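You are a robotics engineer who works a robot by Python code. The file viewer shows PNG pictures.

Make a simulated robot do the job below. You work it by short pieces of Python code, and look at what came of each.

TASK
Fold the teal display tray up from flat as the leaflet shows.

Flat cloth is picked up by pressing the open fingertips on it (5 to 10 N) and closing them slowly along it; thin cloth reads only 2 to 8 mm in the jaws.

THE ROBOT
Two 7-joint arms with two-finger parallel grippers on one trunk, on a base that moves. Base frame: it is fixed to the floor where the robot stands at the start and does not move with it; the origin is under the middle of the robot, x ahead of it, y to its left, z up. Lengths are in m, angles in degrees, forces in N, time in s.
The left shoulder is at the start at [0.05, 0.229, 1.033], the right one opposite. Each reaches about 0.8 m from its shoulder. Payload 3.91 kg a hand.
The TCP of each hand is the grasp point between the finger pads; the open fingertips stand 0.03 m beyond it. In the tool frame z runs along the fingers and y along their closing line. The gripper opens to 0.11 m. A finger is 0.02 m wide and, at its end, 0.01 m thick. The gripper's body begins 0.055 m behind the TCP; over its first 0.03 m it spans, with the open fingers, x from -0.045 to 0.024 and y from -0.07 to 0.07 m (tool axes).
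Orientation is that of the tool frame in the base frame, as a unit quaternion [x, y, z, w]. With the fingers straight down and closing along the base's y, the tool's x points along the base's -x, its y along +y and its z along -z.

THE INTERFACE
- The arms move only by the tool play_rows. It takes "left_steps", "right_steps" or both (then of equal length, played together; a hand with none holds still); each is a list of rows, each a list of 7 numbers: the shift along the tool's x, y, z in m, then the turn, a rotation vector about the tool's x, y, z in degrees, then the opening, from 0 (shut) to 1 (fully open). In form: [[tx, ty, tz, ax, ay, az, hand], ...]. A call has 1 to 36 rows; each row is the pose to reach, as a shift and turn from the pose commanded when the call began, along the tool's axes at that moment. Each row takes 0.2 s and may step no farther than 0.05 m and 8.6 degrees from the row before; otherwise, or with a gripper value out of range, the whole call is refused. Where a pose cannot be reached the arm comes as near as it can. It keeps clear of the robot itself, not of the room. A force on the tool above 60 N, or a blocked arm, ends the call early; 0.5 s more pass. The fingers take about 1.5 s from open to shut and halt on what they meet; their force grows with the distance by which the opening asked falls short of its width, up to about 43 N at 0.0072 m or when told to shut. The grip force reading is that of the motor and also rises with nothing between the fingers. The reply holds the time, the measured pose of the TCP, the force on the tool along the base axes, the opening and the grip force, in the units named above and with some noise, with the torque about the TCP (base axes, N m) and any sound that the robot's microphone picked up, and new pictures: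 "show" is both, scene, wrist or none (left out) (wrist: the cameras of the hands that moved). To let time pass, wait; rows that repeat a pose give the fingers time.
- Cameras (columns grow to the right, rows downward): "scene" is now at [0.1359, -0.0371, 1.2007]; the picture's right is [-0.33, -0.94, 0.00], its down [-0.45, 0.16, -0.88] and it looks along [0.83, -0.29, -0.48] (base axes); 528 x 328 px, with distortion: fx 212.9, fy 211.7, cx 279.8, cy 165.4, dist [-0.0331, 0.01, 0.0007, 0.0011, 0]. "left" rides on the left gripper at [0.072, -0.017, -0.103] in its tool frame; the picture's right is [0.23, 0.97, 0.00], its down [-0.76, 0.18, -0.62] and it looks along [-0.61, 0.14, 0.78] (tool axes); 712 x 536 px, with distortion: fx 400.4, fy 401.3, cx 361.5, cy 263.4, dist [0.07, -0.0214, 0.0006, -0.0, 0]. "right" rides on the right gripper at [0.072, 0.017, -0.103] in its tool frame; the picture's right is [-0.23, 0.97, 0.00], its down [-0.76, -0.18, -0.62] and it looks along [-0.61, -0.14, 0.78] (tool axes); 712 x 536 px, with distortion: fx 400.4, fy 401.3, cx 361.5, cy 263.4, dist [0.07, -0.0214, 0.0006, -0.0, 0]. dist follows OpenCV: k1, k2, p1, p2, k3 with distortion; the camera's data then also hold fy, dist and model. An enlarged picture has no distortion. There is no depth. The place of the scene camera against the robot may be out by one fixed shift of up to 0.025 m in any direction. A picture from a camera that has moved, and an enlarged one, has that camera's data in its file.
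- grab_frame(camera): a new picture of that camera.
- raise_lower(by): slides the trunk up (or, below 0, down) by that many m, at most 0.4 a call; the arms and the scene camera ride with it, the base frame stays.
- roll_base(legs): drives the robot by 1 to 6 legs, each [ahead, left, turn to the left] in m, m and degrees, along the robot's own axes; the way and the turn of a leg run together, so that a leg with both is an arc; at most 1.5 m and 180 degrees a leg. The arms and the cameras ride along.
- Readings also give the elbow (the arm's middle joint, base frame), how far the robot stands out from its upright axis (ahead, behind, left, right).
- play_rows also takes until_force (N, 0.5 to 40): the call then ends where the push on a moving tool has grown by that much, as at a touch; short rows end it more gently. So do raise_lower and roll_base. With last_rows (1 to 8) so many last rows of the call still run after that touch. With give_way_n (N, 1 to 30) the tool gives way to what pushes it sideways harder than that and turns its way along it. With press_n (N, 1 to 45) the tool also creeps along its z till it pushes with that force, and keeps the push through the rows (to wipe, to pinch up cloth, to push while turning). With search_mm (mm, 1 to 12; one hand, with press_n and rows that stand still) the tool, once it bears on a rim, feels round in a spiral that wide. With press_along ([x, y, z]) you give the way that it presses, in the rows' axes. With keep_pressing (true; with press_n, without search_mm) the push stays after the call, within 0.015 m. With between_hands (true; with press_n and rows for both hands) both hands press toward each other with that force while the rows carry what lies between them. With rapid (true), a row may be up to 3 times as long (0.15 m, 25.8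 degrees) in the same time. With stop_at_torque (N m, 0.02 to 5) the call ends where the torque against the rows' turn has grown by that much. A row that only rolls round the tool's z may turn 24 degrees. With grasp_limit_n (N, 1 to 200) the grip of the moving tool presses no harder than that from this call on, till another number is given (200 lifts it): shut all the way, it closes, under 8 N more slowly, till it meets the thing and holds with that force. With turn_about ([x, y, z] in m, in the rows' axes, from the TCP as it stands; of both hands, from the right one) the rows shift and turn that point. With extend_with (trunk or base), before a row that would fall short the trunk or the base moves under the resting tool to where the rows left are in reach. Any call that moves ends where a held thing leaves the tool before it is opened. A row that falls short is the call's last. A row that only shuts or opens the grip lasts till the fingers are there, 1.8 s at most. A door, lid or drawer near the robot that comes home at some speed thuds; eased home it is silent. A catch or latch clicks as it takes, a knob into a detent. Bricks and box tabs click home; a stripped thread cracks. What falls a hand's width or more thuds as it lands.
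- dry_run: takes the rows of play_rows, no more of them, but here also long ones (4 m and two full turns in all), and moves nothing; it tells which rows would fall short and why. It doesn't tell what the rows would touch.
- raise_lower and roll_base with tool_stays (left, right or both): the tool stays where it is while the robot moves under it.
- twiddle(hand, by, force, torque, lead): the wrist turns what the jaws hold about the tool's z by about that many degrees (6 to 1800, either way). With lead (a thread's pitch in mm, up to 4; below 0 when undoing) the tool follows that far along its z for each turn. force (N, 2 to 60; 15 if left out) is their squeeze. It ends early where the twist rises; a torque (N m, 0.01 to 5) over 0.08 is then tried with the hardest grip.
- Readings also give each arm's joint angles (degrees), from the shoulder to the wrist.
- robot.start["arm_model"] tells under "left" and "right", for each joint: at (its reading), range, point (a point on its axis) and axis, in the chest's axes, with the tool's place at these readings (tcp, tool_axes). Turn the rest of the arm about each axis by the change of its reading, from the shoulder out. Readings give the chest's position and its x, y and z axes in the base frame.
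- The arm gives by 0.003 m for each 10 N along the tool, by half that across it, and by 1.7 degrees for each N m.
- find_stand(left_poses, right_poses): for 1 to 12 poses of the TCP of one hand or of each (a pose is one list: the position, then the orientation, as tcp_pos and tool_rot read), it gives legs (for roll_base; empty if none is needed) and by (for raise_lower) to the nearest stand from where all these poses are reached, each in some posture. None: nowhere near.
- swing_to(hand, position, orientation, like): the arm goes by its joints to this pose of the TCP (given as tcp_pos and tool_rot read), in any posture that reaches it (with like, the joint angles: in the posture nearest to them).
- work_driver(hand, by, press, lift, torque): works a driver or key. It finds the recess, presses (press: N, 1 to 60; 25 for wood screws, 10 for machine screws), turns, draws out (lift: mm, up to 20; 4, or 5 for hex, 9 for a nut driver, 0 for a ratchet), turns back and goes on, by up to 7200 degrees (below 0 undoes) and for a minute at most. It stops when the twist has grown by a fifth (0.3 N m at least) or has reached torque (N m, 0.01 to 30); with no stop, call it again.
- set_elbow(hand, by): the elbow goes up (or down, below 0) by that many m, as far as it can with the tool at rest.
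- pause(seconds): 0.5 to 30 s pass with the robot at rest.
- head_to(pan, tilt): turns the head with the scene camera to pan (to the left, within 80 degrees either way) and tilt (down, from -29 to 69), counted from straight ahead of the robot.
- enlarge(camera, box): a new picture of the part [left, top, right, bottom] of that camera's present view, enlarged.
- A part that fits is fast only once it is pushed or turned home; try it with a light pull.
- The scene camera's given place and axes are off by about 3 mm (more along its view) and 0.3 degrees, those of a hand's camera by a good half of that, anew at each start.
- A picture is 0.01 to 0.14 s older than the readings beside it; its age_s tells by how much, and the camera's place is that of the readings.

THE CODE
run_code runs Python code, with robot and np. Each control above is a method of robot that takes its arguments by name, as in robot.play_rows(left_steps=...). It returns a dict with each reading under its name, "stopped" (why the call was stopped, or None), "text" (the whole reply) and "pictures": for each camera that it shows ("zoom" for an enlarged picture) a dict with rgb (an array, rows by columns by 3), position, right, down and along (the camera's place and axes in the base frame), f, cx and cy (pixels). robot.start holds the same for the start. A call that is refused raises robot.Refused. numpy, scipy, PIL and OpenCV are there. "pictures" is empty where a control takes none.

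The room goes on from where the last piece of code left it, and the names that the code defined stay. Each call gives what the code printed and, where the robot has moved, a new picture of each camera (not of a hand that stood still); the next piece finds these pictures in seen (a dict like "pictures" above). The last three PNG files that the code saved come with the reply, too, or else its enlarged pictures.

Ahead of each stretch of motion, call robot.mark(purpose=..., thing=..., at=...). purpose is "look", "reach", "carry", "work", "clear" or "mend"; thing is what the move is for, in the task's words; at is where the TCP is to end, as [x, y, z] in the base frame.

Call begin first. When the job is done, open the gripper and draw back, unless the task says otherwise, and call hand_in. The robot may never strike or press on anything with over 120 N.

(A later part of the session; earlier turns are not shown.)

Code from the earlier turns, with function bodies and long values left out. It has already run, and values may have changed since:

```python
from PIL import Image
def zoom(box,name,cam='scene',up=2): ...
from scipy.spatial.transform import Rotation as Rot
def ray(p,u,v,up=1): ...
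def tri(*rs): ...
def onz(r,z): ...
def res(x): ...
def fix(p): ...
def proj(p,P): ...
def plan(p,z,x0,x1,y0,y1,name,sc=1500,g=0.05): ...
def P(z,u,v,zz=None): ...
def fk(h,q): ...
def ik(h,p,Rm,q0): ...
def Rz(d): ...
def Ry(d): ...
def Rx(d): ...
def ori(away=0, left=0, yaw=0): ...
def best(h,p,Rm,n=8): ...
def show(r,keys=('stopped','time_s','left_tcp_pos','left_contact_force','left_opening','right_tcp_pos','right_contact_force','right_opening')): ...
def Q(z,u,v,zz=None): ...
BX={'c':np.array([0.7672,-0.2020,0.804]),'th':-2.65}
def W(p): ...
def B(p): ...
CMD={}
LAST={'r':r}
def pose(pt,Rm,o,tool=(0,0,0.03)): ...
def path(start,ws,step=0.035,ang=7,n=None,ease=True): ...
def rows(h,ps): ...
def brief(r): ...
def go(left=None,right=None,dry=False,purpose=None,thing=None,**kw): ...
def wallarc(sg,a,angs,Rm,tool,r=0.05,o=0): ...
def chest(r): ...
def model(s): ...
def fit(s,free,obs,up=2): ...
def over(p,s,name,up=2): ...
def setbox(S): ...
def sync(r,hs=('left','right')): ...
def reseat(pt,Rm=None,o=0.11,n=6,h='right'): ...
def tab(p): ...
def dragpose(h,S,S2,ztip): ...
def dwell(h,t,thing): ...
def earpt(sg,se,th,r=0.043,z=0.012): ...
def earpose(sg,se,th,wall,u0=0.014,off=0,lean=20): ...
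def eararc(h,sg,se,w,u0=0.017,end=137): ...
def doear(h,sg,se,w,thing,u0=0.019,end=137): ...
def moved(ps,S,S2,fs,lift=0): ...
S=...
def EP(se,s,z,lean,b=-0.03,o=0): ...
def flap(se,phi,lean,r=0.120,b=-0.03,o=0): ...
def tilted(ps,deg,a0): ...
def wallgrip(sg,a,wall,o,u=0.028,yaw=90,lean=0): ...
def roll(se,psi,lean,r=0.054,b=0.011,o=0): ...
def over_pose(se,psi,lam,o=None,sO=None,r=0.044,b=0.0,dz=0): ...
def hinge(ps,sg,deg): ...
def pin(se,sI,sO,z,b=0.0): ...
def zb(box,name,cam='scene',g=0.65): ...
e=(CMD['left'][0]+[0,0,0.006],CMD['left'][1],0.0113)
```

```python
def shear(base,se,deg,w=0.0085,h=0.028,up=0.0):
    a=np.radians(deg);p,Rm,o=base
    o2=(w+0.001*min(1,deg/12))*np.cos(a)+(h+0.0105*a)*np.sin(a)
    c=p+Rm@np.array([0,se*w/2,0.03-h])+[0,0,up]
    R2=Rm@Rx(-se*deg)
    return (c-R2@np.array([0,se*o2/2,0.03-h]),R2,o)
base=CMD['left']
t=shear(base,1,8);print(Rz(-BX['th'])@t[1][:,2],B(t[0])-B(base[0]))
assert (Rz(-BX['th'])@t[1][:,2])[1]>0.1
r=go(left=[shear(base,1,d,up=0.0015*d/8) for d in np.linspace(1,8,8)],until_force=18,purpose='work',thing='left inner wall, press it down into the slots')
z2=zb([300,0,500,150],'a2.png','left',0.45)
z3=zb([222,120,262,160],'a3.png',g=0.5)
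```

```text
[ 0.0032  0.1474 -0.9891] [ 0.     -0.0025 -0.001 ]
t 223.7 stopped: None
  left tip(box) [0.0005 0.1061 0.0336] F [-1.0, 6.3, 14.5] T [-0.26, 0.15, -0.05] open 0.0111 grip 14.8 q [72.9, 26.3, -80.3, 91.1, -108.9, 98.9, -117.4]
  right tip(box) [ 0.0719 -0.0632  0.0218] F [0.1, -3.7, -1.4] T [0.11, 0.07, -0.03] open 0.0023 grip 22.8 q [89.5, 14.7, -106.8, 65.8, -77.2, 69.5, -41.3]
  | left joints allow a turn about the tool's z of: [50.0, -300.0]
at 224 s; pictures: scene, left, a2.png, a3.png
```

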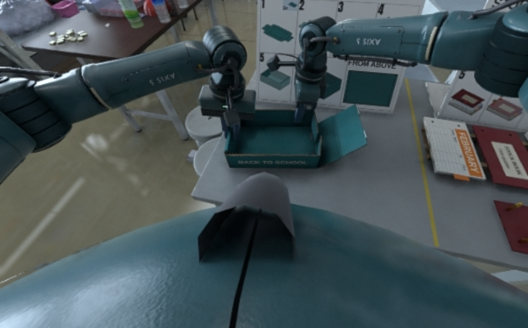

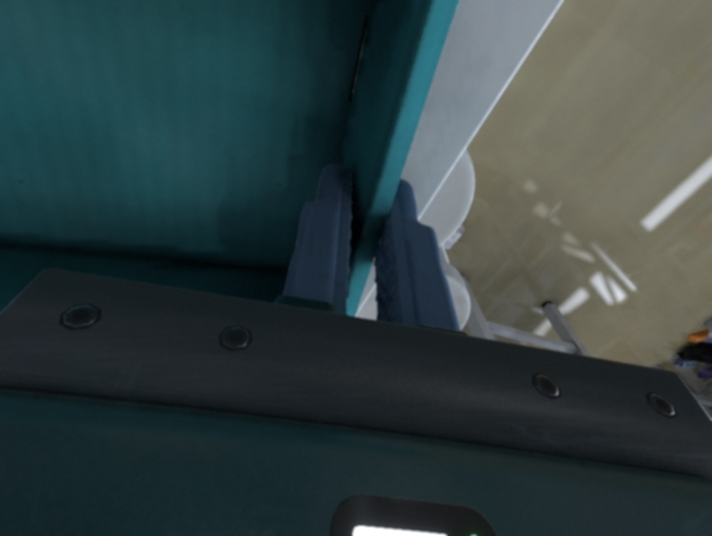

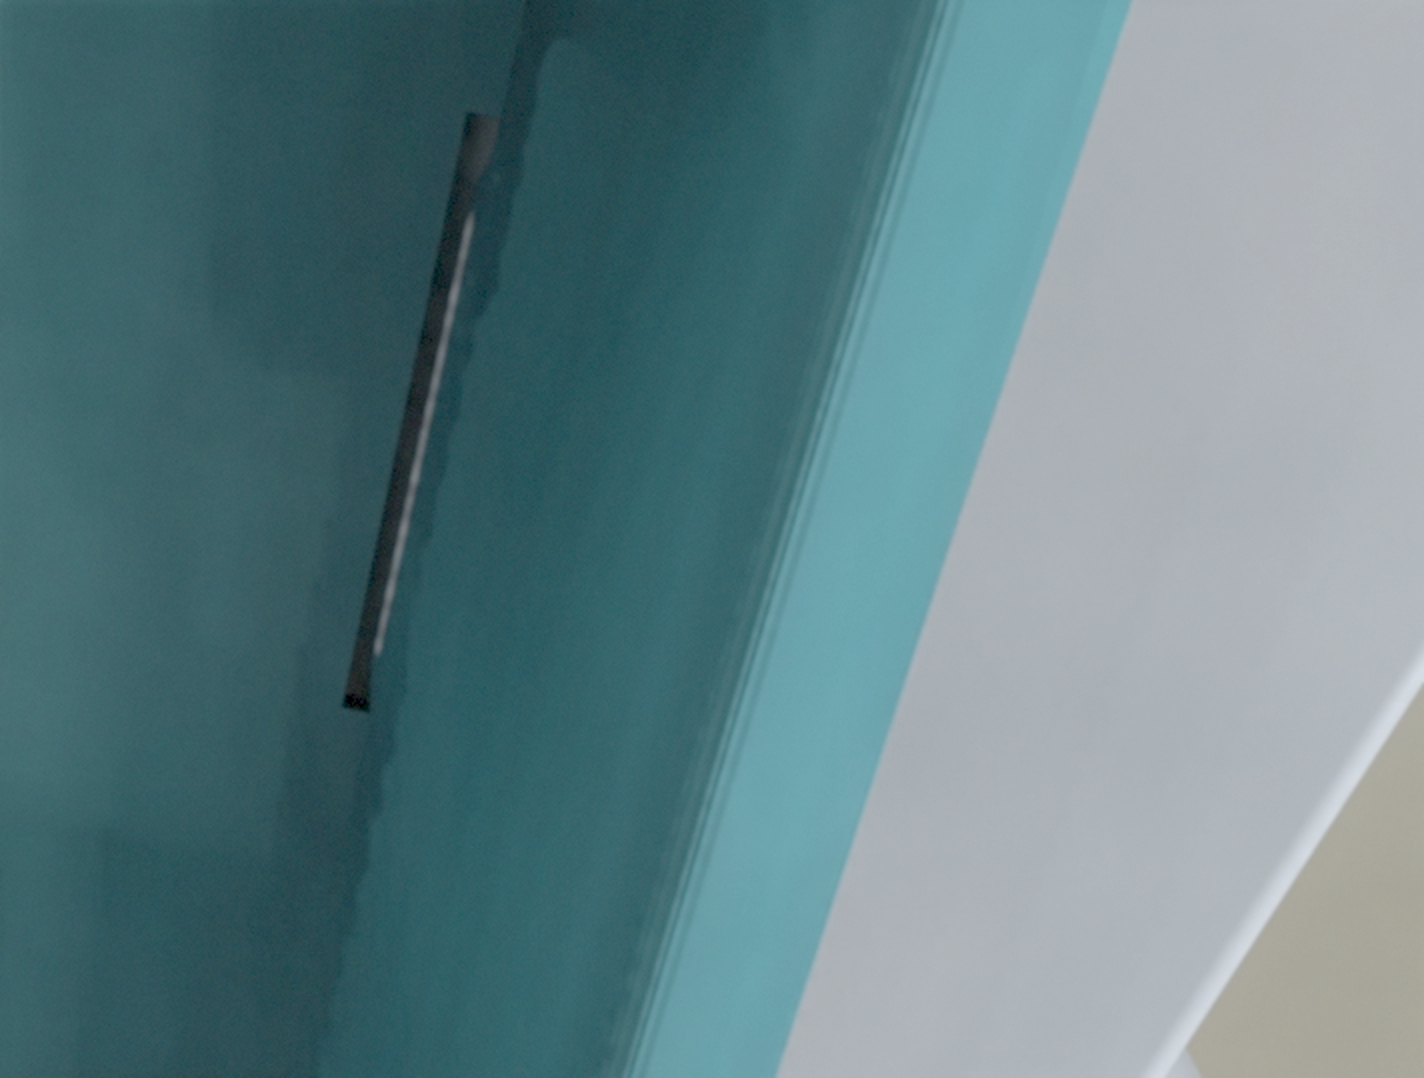

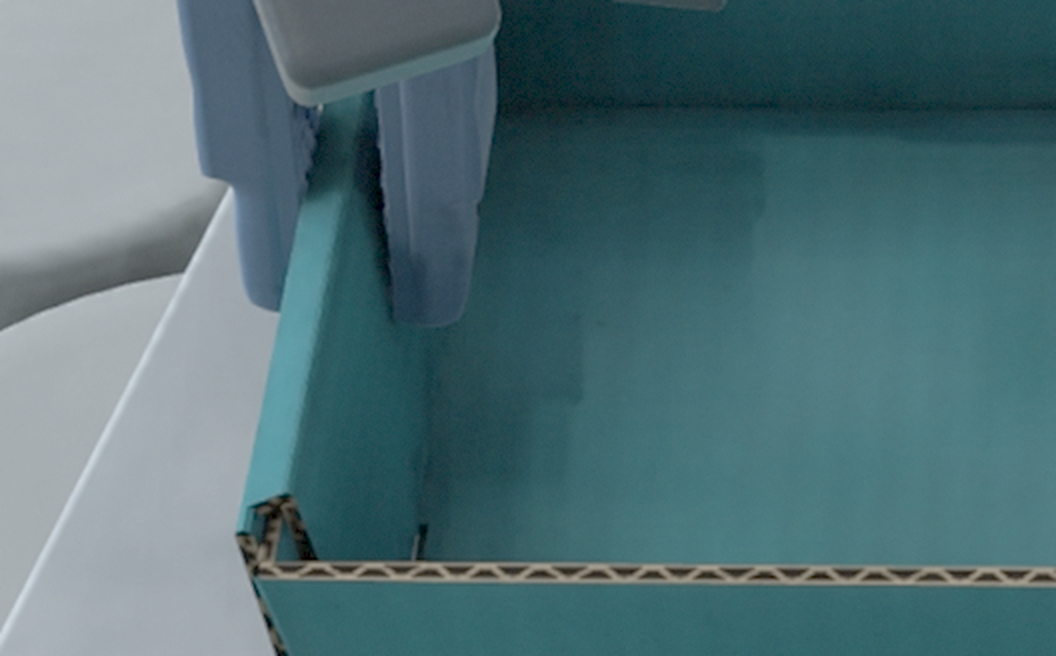

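```python
z3=zb([221,145,241,160],'a3.png',g=0.55)
zW=zb([215,95,345,175],'w.png')
im=Image.open('a3.png');print(z3['f'])
go(left=[shear(base,1,d,up=0.0015) for d in np.linspace(9,18,8)],dry=True)
over(zW,dict(S,L=90,tL=90,iL=90,F=89,N=85,eFL=90,eNL=90),'w.png')
```

```text
3110.4
dry 8 every row is in reach
at 224 s; pictures: scene, a3.png, w.png
```

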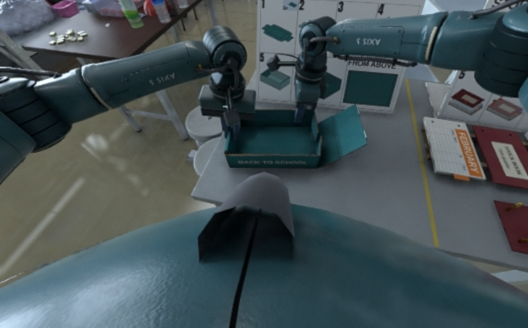

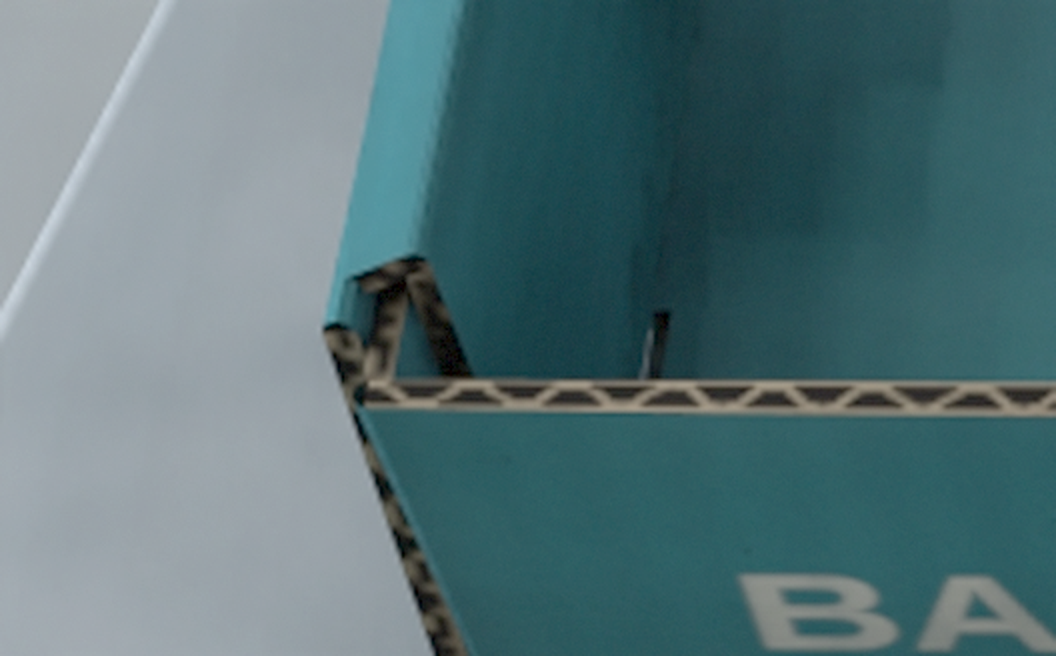

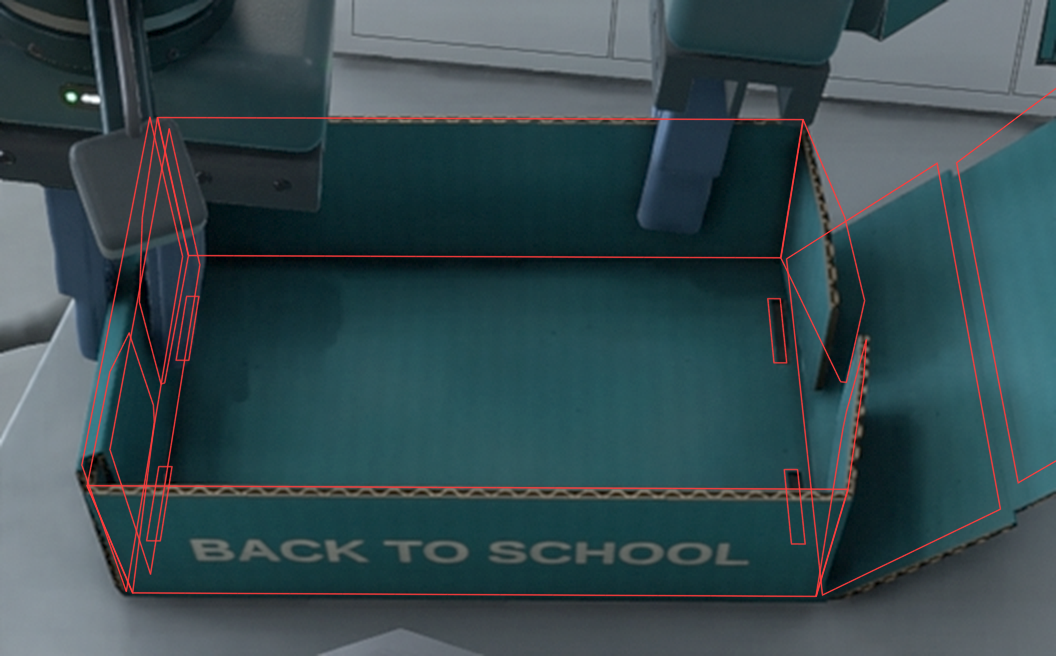

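```python
r=go(left=[shear(base,1,d,h=0.026,up=0.0015) for d in np.linspace(9,18,9)],until_force=18,purpose='work',thing='left inner wall, press it down into the slots')
z2=zb([280,0,480,150],'a2.png','left',0.45)
z3=zb([221,145,241,160],'a3.png',g=0.55)
```

```text
t 226.0 stopped: None
  left tip(box) [0.0002 0.1081 0.0335] F [-1.4, 6.1, 13.7] T [-0.36, -0.11, -0.06] open 0.0159 grip 15.3 q [78.8, 20.9, -89.9, 87.1, -107.4, 101.7, -113.9]
  right tip(box) [ 0.072  -0.0632  0.0218] F [0.7, -4.5, -2.1] T [0.14, 0.04, 0.0] open 0.0023 grip 23.2 q [89.5, 14.7, -106.8, 65.7, -77.2, 69.5, -41.3]
  | left joints allow a turn about the tool's z of: [60.0, -290.0]
at 226 s; pictures: scene, left, a2.png, a3.png
```

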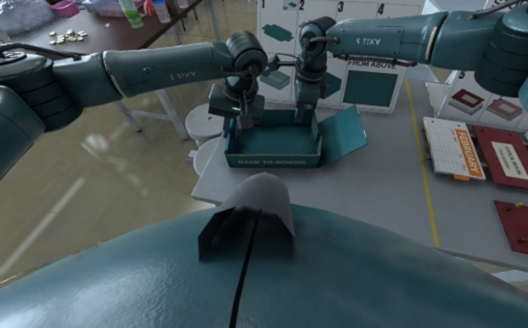

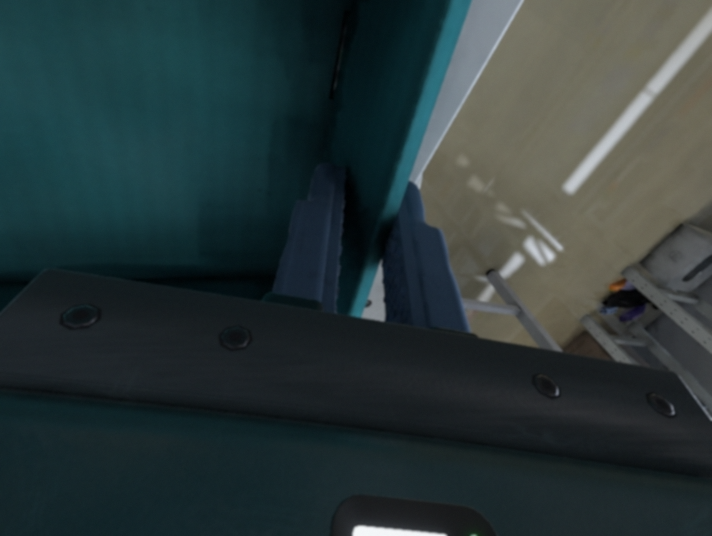

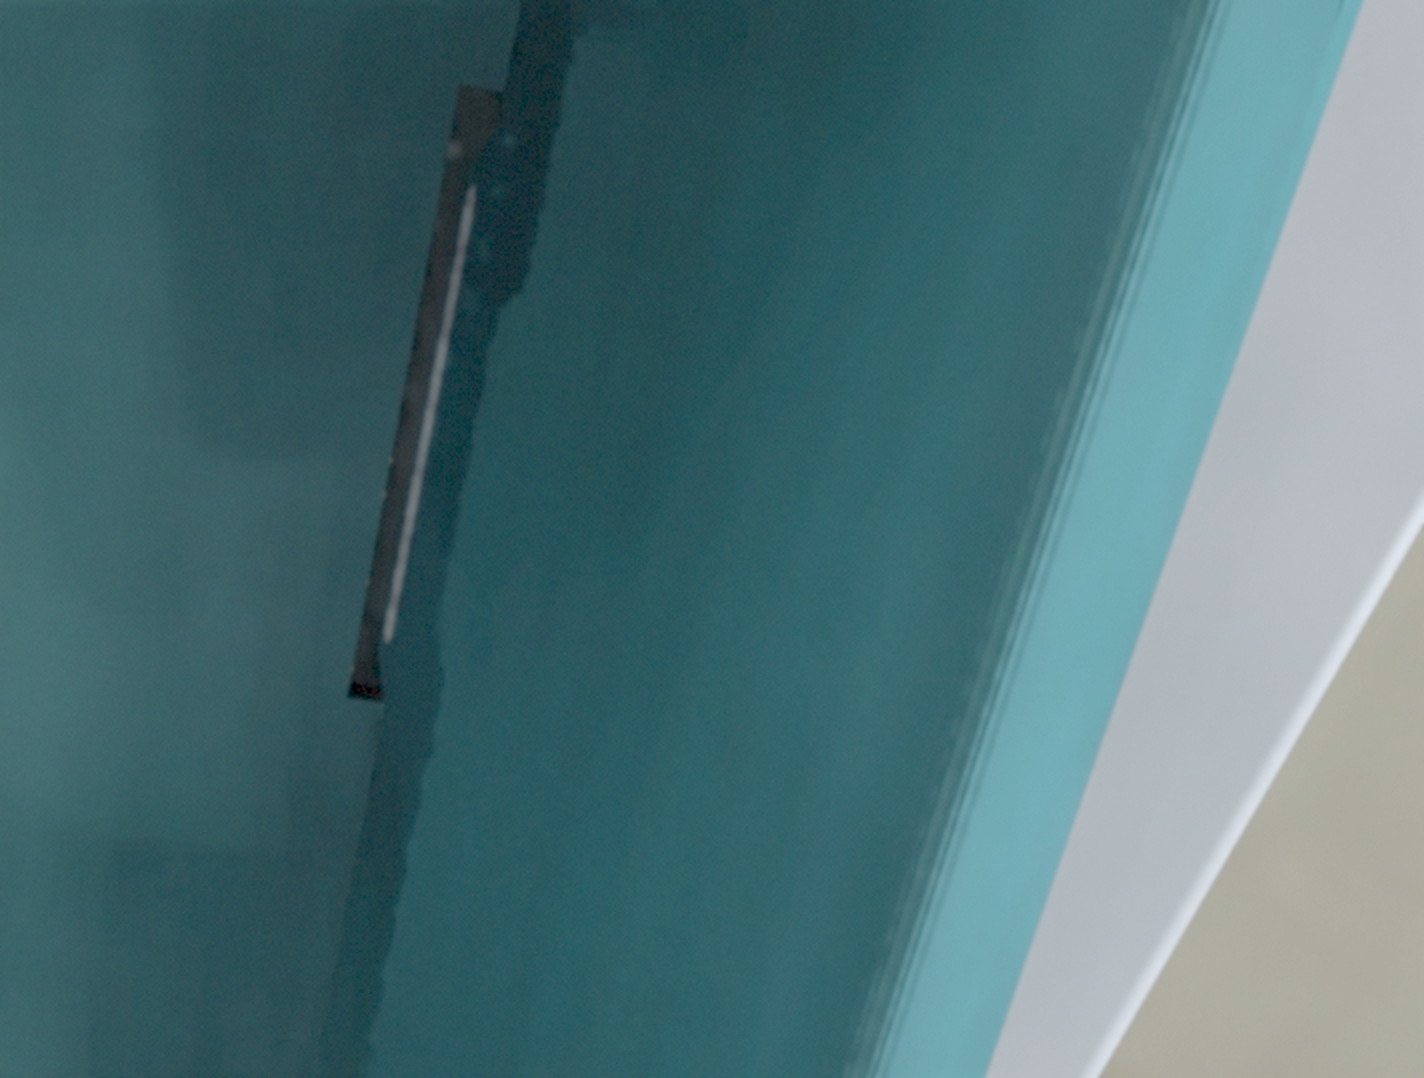

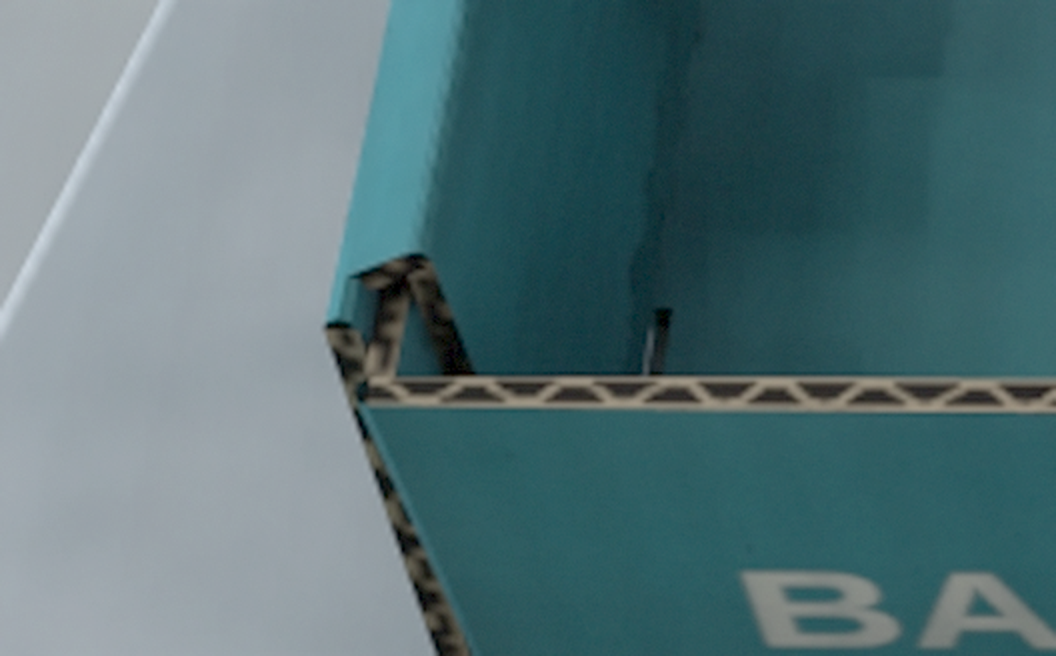

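```python
from scipy.spatial import cKDTree
def boxpts(lo,hi,d=0.008):
    g=np.stack(np.meshgrid(*[np.linspace(a,b,int((b-a)/d)+2) for a,b in zip(lo,hi)]),-1).reshape(-1,3);return g
def cloud(h,ps,fing=True):
    cy=-0.02 if h=='left' else 0.02
    c=[boxpts((-0.045,-0.066,-0.115),(0.026,0.066,-0.055)),boxpts((0.055,cy-0.023,-0.14),(0.107,cy+0.023,-0.088)),boxpts((0.03,cy-0.01,-0.17),(0.08,cy+0.01,-0.125))]
    w=boxpts((-0.048,-0.048,-0.24),(0.048,0.048,-0.115));c.append(w[np.hypot(w[:,0],w[:,1])<0.049])
    if fing: c.append(boxpts((-0.01,-0.018,-0.055),(0.01,0.018,0.03)))
    return ps[0]+np.vstack(c)@ps[1].T
def gap(pl,pr): return cKDTree(cloud('left',pl)).query(cloud('right',pr))[0].min()
def leanb(ps,deg,se=1,z=0.047):
    d=Rot.from_rotvec(Rz(BX['th'])@np.array([0,1.,0])*np.radians(deg)).as_matrix();c=W((0,se*0.104,z))
    return (c+d@(ps[0]-c),d@ps[1],ps[2])
for tl,la in[(18,20),(6,28),(3,33)]:
    pl=leanb(shear(base,1,tl,h=0.026),la)
    cb=np.array([B(p) for p in cloud('left',pl,False)])
    print('L tilt',tl,'away',la,'lowest body z',cb[:,2].min().round(3),[(rt,rl,round(gap(pl,pose((-0.052,0.100,0.066),ori(-rt,-rl),0,(0.01,0,0.03))),3)) for rt,rl in[(15,15),(25,15),(35,15),(25,30),(15,35)]])
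```

```text
L tilt 18 away 20 lowest body z 0.074 [(15, 15, np.float64(0.001)), (25, 15, np.float64(0.001)), (35, 15, np.float64(0.001)), (25, 30, np.float64(0.001)), (15, 35, np.float64(0.001))]
L tilt 6 away 28 lowest body z 0.081 [(15, 15, np.float64(0.001)), (25, 15, np.float64(0.003)), (35, 15, np.float64(0.016)), (25, 30, np.float64(0.001)), (15, 35, np.float64(0.001))]
L tilt 3 away 33 lowest body z 0.079 [(15, 15, np.float64(0.001)), (25, 15, np.float64(0.013)), (35, 15, np.float64(0.03)), (25, 30, np.float64(0.013)), (15, 35, np.float64(0.0))]
at 226 s; pictures: none, as the robot has not moved
```

```python
def Lp(f): 
    p=leanb(shear(base,1,18*(1-f),h=0.026,up=0.0015),36*f*f*(3-2*f));return (p[0]-[0,0,0.001*f],p[1],p[2])
top=lambda z,rt=32,rl=12:pose((-0.053,0.100,z),ori(-rt,-rl),0,(0.01,0,0.03))
for rt,rl in[(28,5),(28,12),(32,12),(36,12)]: print(rt,rl,gap(Lp(1),top(0.066,rt,rl)))
sync(LAST['r'],['right'])
ws=[CMD['right'][:2]+(0.025,),wallgrip(1,-0.066,89,0.025,u=0.076,yaw=-90,lean=-8),pose((0.0,-0.05,0.10),ori(-8,-12,-48),0.01),pose((-0.066,0.01,0.10),ori(-24,-14,-6),0),top(0.082)]
pR=path(ws[0],ws[1:],step=0.02,ang=7.3);n=len(pR)
pL=[Lp(np.clip((i-3)/(n-7),0,1)) for i in range(n)]
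print(n,[round(float(gap(a,b_)),3) for a,b_ in zip(pL,pR)])
print([round(float(min(B(p)[2] for p in cloud('left',a,False)[::7])),3) for a in pL[::2]])
go(left=pL,right=pR+[top(0.062)],dry=True)
```

```text
28 5 0.030372731312929842
28 12 0.030174406867297592
32 12 0.034342242873733705
36 12 0.035548459350953916
23 [0.029, 0.03, 0.029, 0.025, 0.011, 0.001, 0.0, 0.001, 0.004, 0.007, 0.014, 0.025, 0.021, 0.024, 0.024, 0.022, 0.032, 0.036, 0.038, 0.038, 0.035, 0.032, 0.029]
[0.093, 0.093, 0.095, 0.097, 0.096, 0.093, 0.089, 0.084, 0.079, 0.078, 0.078, 0.078]
dry 24 right hand would fall short: row 8 (row 8: the arm would meet the other arm; short by 0.016 m and 7.0 degrees; another posture of the arm reaches the last pose; with extend_with the robot looks for a place from which the rows are in reach)
at 226 s; pictures: scene
```

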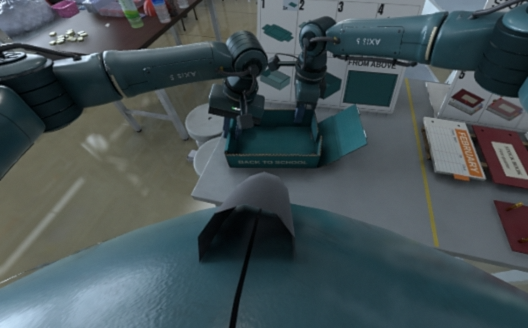

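```python
ws=[CMD['right'][:2]+(0.025,),wallgrip(1,-0.088,89,0.025,u=0.078,yaw=-90,lean=-12),pose((0.0,-0.085,0.10),ori(-8,-16,-48),0.01),pose((-0.066,-0.005,0.10),ori(-25,-14,-6),0),top(0.082)]
pR=[ws[0]]*2+path(ws[0],ws[1:],step=0.022,ang=7.3);n=len(pR)
pL=[Lp(np.clip((i+1)/14,0,1)) for i in range(n)]
print(n,[round(float(gap(a,b_)),3) for a,b_ in zip(pL,pR)])
for p,Rm,o in pR[:10]: print(B(p+0.03*Rm[:,2]),round(o,3))
go(left=pL,right=pR+[top(0.062)],dry=True)
```

```text
25 [0.026, 0.023, 0.024, 0.029, 0.028, 0.031, 0.031, 0.029, 0.043, 0.054, 0.057, 0.077, 0.096, 0.088, 0.078, 0.073, 0.062, 0.049, 0.045, 0.043, 0.042, 0.039, 0.036, 0.032, 0.029]
[ 0.0718 -0.0625  0.0223] 0.025
[ 0.0718 -0.0625  0.0223] 0.025
[ 0.0732 -0.0714  0.039 ] 0.025
[ 0.0741 -0.0797  0.0552] 0.025
[ 0.0742 -0.086   0.0689] 0.025
[ 0.0732 -0.088   0.0772] 0.025
[ 0.0694 -0.0883  0.0824] 0.023
[ 0.0611 -0.0887  0.0874] 0.021
[ 0.0488 -0.0888  0.0919] 0.018
[ 0.0338 -0.0886  0.0956] 0.016
dry 26 every row is in reach
at 226 s; pictures: scene
```

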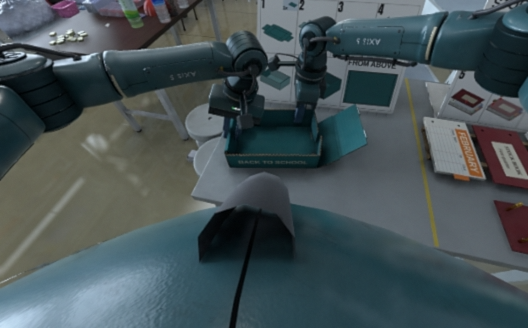

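```python
r=go(left=pL,right=pR,purpose='reach',thing='top of the left end wall',main='right')
z2=zb([200,0,560,270],'a2.png','left',0.5)
z3=zb([180,40,580,340],'a3.png','right',0.55)
zW=zb([190,90,350,190],'w.png')
```

```text
t 231.3 stopped: None
  left tip(box) [-0.0075  0.1033  0.0321] F [0.9, -0.1, 7.5] T [-0.07, -0.06, -0.09] open 0.0088 grip 10.5 q [77.6, 11.9, -88.8, 48.0, -77.1, 110.0, -141.8]
  right tip(box) [-0.0416  0.0977  0.0872] F [-0.7, -0.8, 0.6] T [-0.02, 0.0, -0.02] open 0.0 grip 15.1 q [99.9, 0.4, -109.1, 104.3, -121.1, 67.3, -68.2]
  | left joints allow a turn about the tool's z of: [30.0, -320.0]
  | right joints allow a turn about the tool's z of: [280.0, -120.0]
at 231 s; pictures: scene, right, left, a2.png, a3.png, w.png
```

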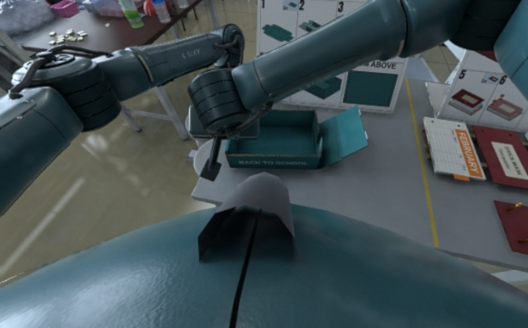

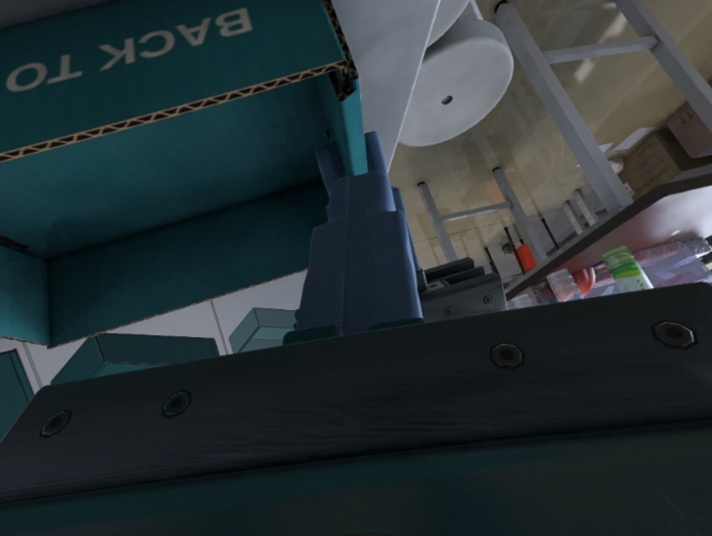

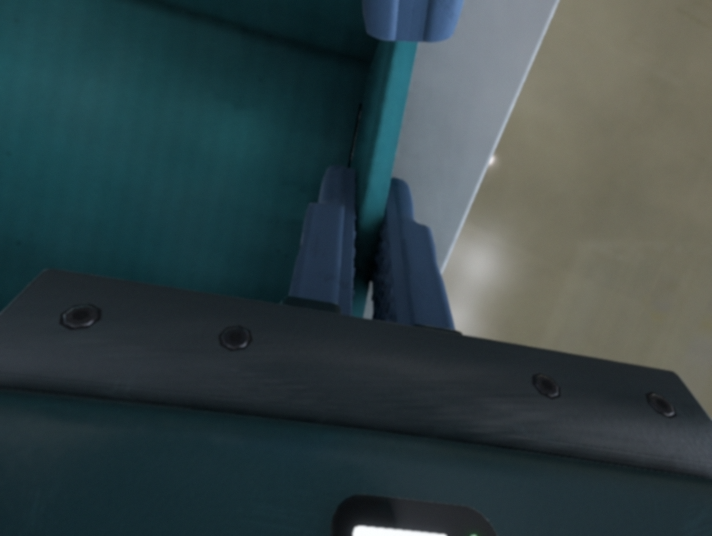

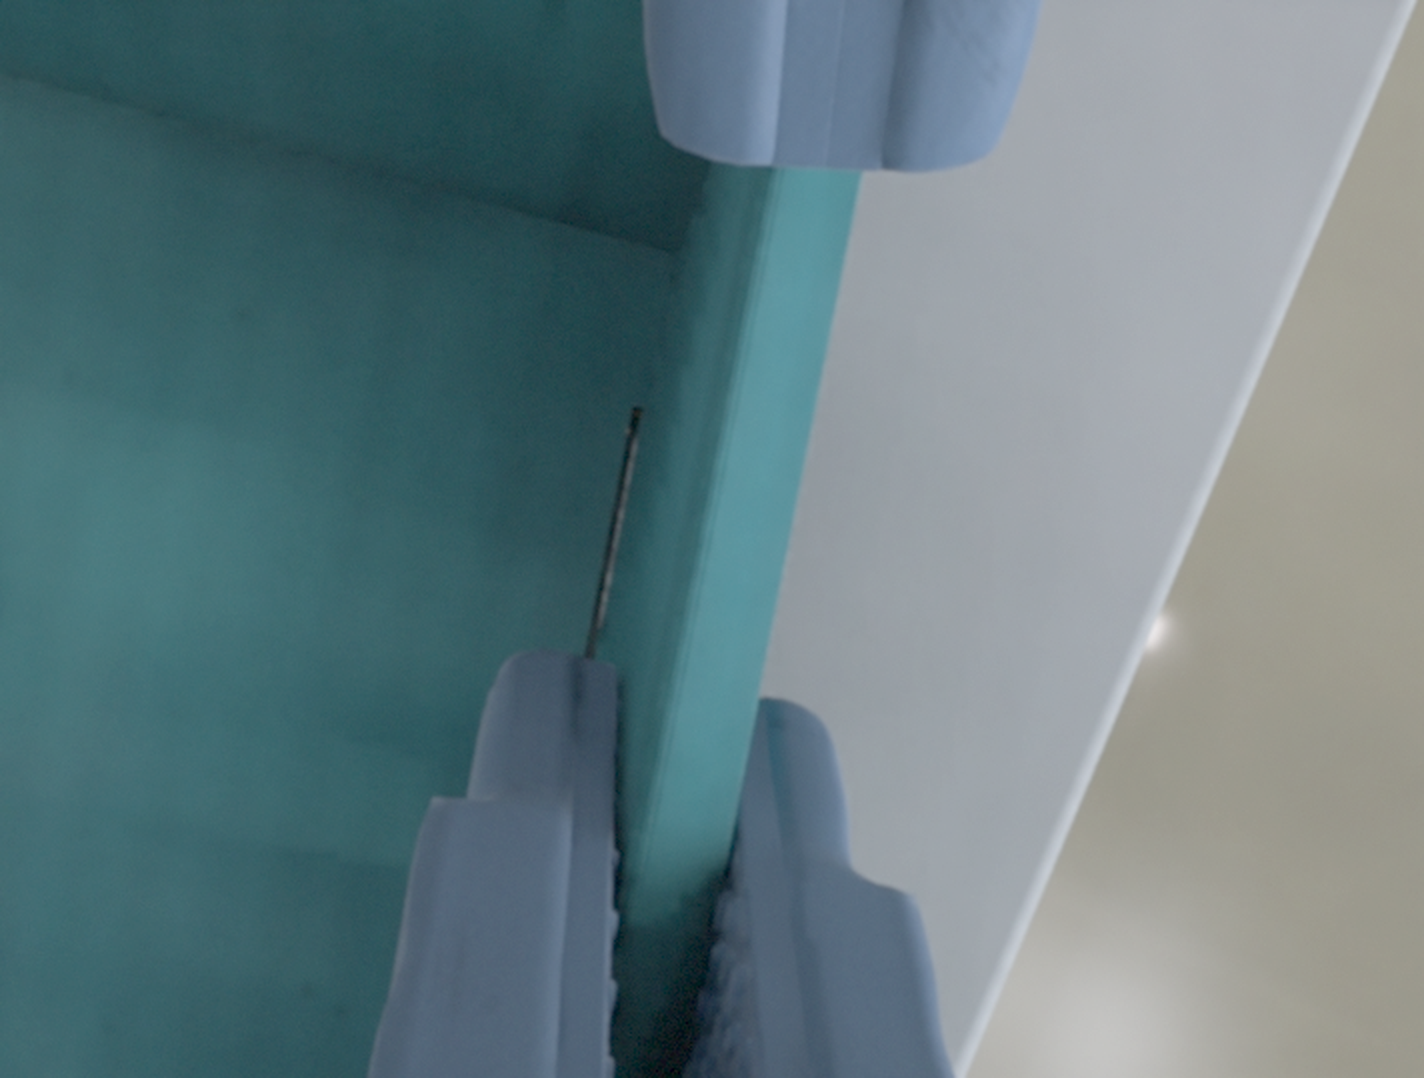

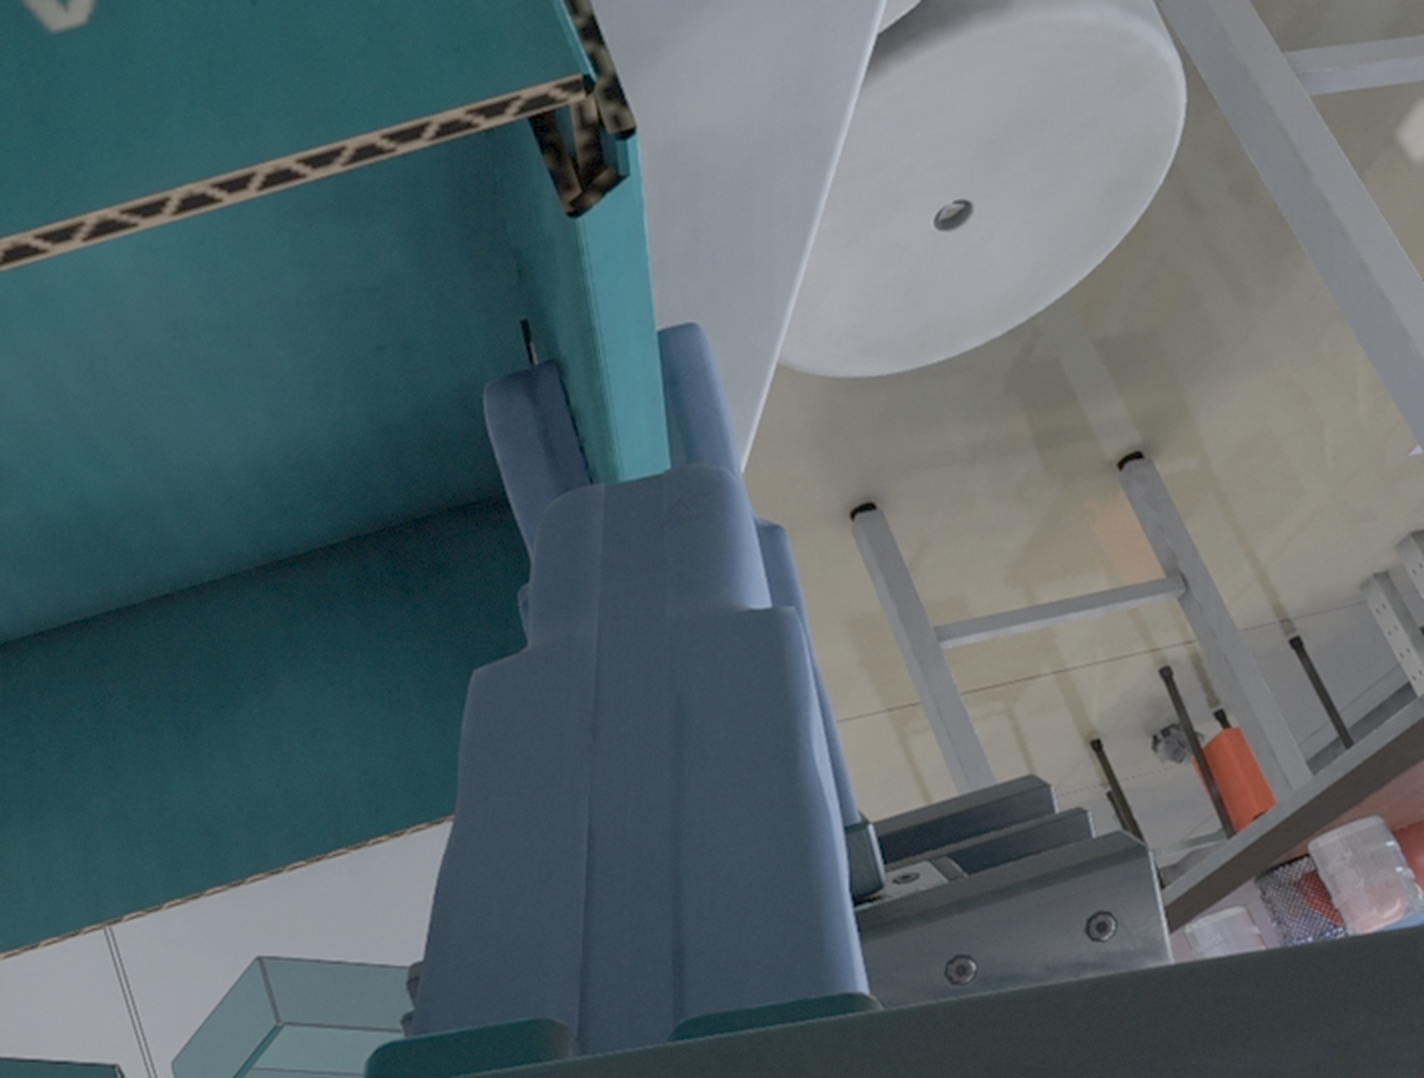

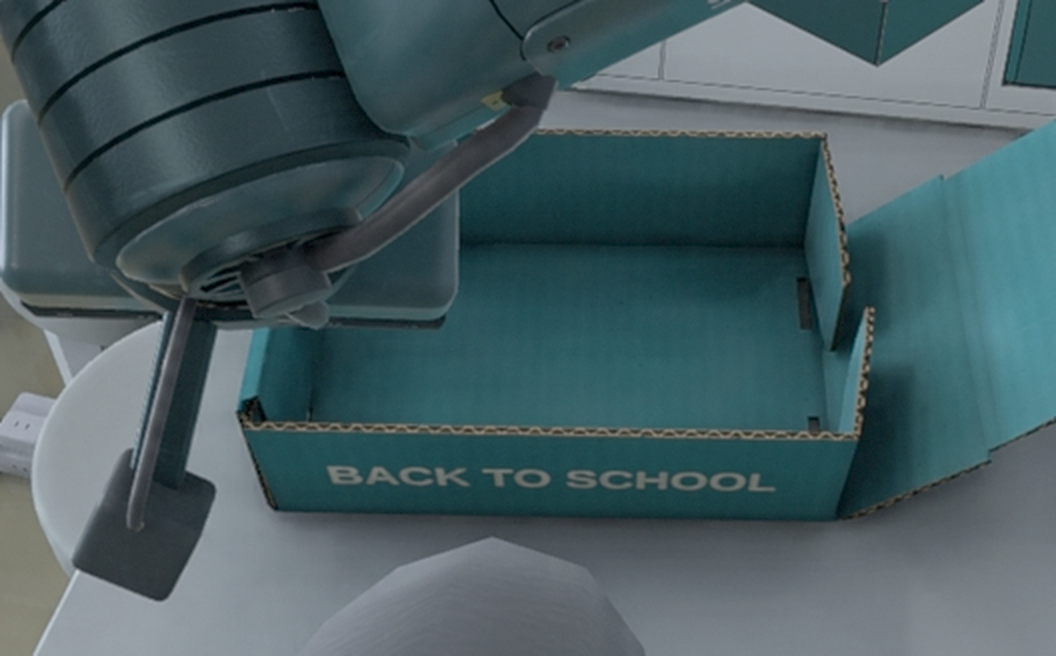

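```python
r=go(right=[top(z) for z in(0.077,0.072,0.068,0.0655,0.0635,0.0615,0.0595,0.0575,0.0555,0.054)],until_force=26,purpose='work',thing='top of the left end wall, press the tabs home')
z2=zb([290,60,450,180],'a2.png','left',0.5)
z3=zb([270,30,430,150],'a3.png','right',0.55)
```

```text
t 233.6 stopped: None
  left tip(box) [-0.0076  0.1036  0.032 ] F [4.7, 0.4, 4.5] T [-0.11, -0.05, -0.13] open 0.0088 grip 11.2 q [77.5, 11.8, -88.8, 47.5, -77.1, 110.0, -142.1]
  right tip(box) [-0.0449  0.101   0.0684] F [-3.0, -3.5, 21.5] T [0.08, -0.06, -0.01] open 0.0 grip 15.2 q [97.7, -0.3, -111.1, 104.0, -125.1, 66.6, -65.8]
  | right joints allow a turn about the tool's z of: [280.0, -120.0]
at 234 s; pictures: scene, right, a2.png, a3.png
```

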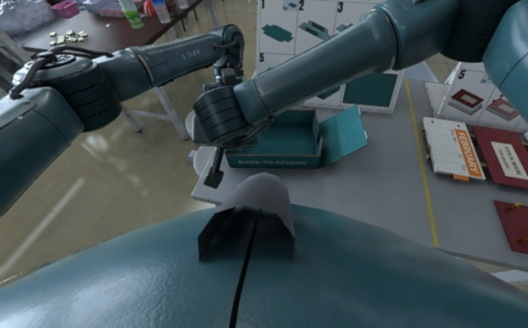

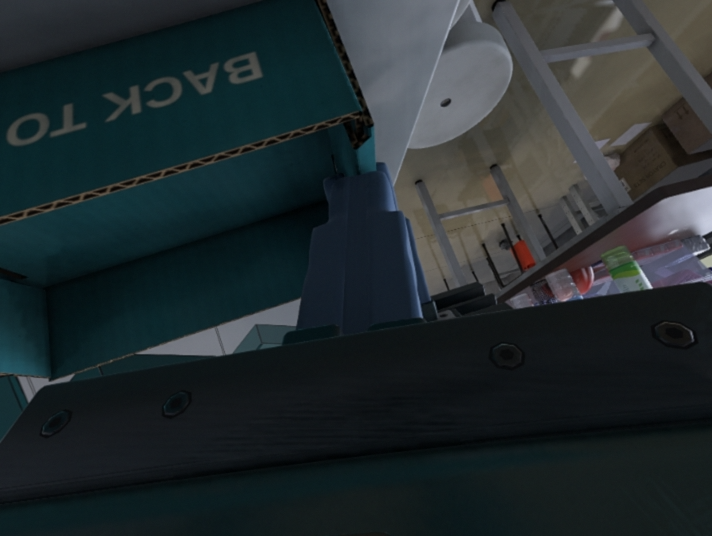

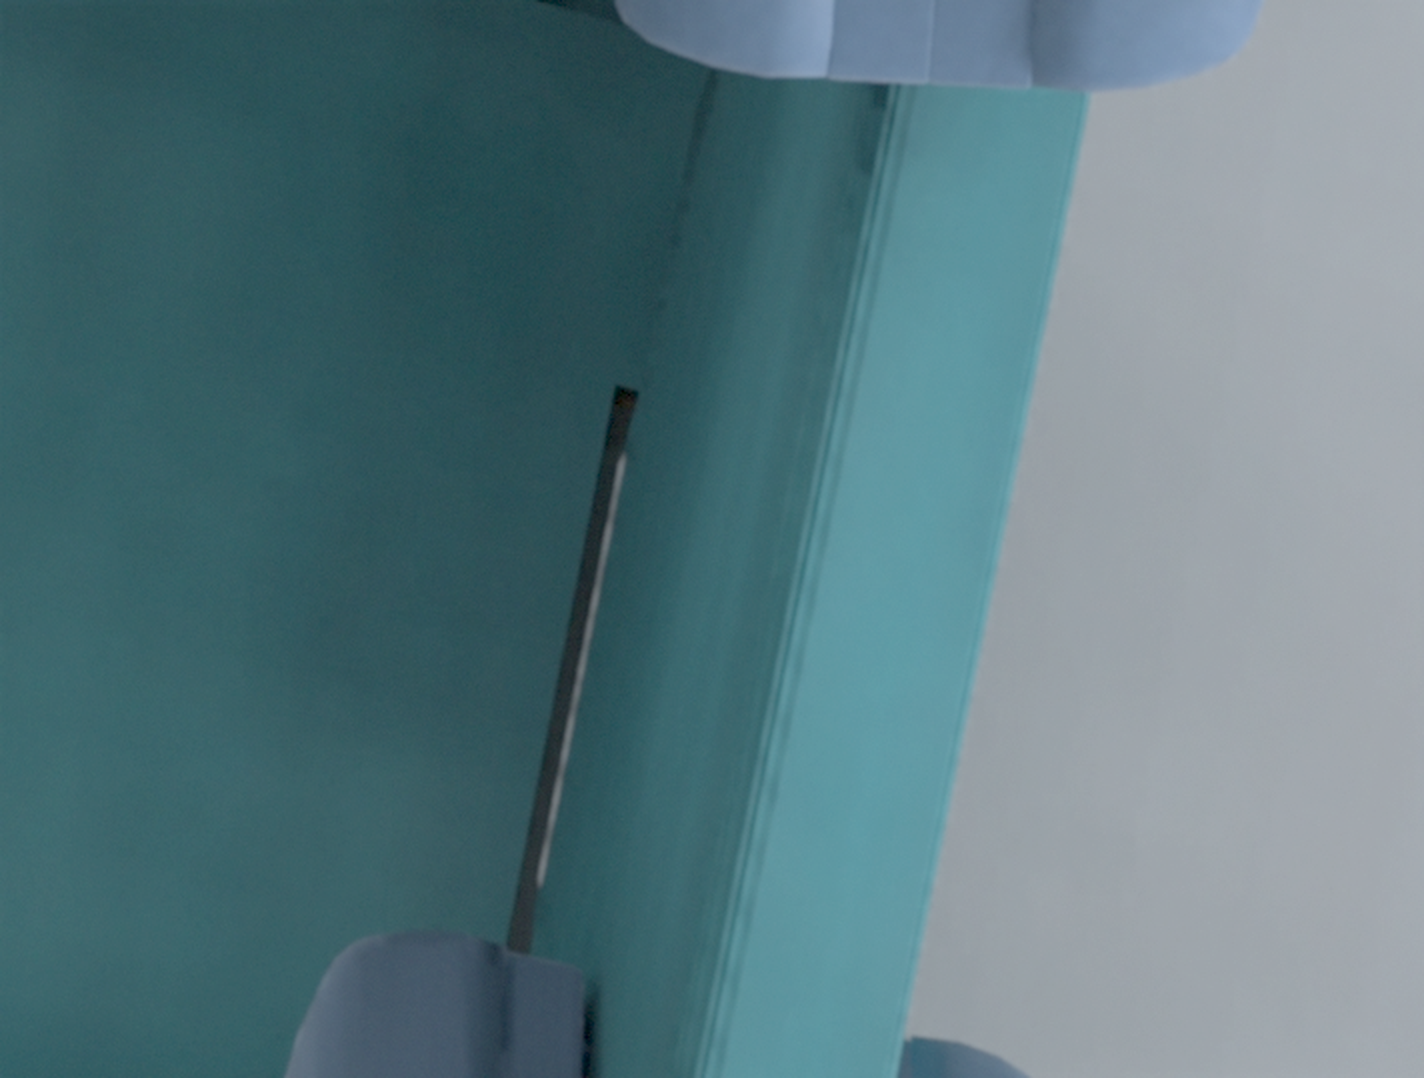

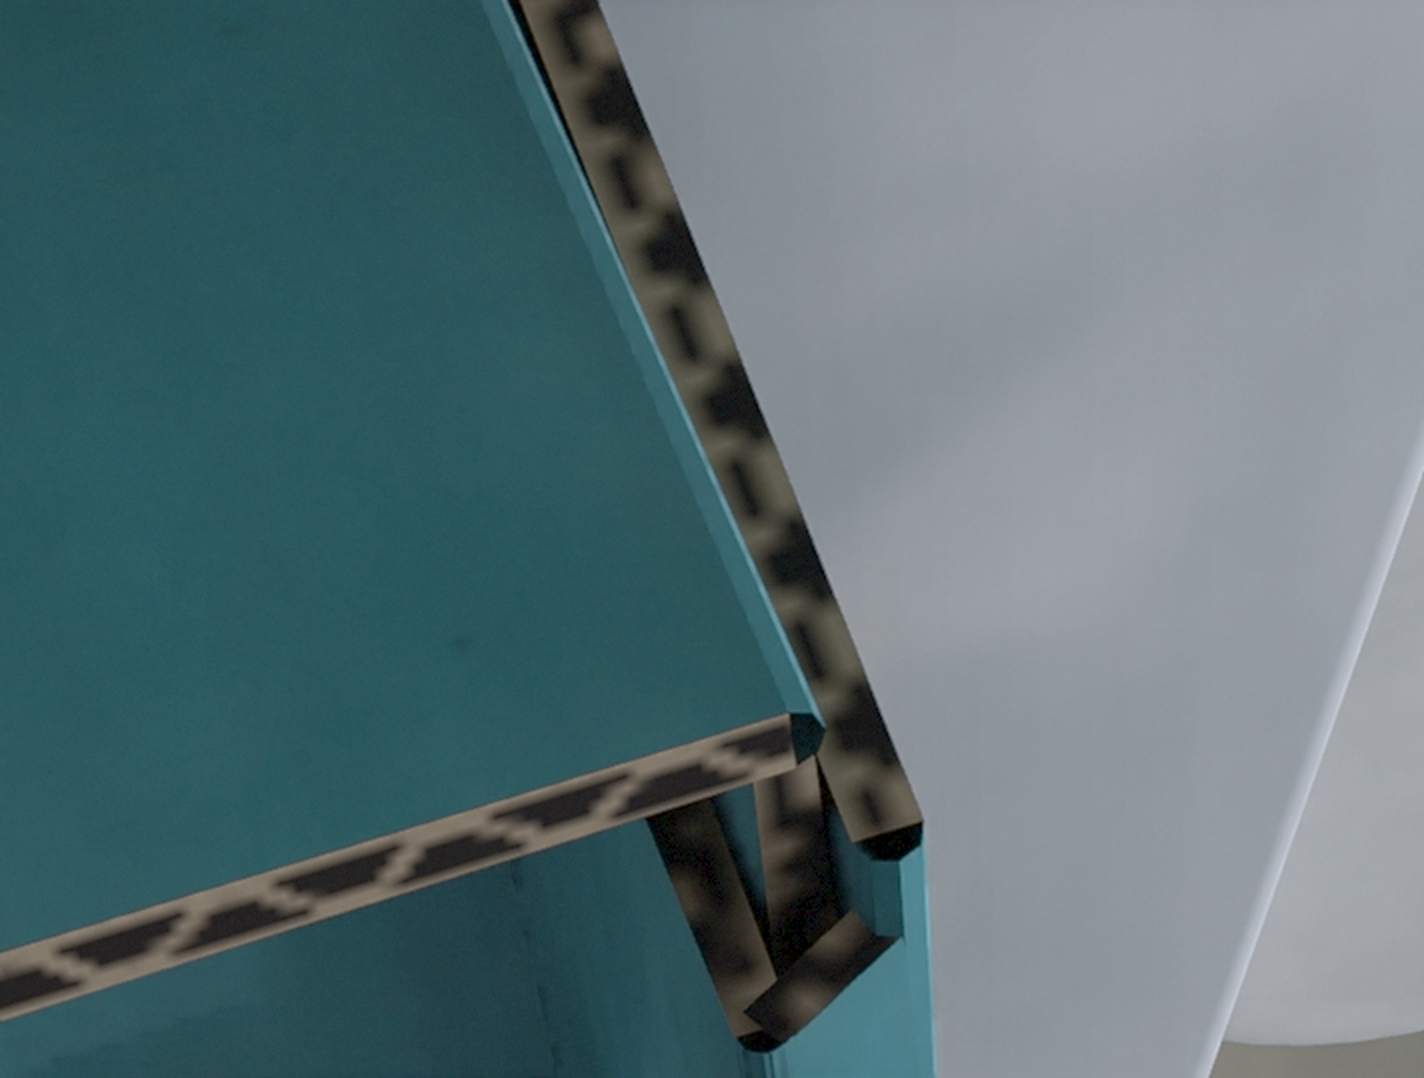

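```python
r=go(right=[top(z) for z in(0.0525,0.051,0.0495,0.048,0.0467)],until_force=18,purpose='work',thing='top of the left end wall, press the tabs home')
z2=zb([290,60,450,180],'a2.png','left',0.5)
z3=zb([280,70,440,190],'a3.png','right',0.55)
```

```text
t 234.8 stopped: None
  left tip(box) [-0.0075  0.1037  0.0321] F [5.6, 1.3, 2.8] T [-0.15, 0.08, -0.1] open 0.009 grip 12.1 q [77.4, 11.8, -88.8, 47.4, -77.2, 109.9, -142.2]
  right tip(box) [-0.0445  0.1008  0.0684] F [-4.2, -5.2, 34.2] T [0.05, -0.17, -0.03] open 0.0 grip 14.8 q [97.5, -0.3, -111.2, 104.2, -126.0, 66.6, -65.3]
  | right joints allow a turn about the tool's z of: [280.0, -120.0]
at 236 s; pictures: scene, a2.png, a3.png
```

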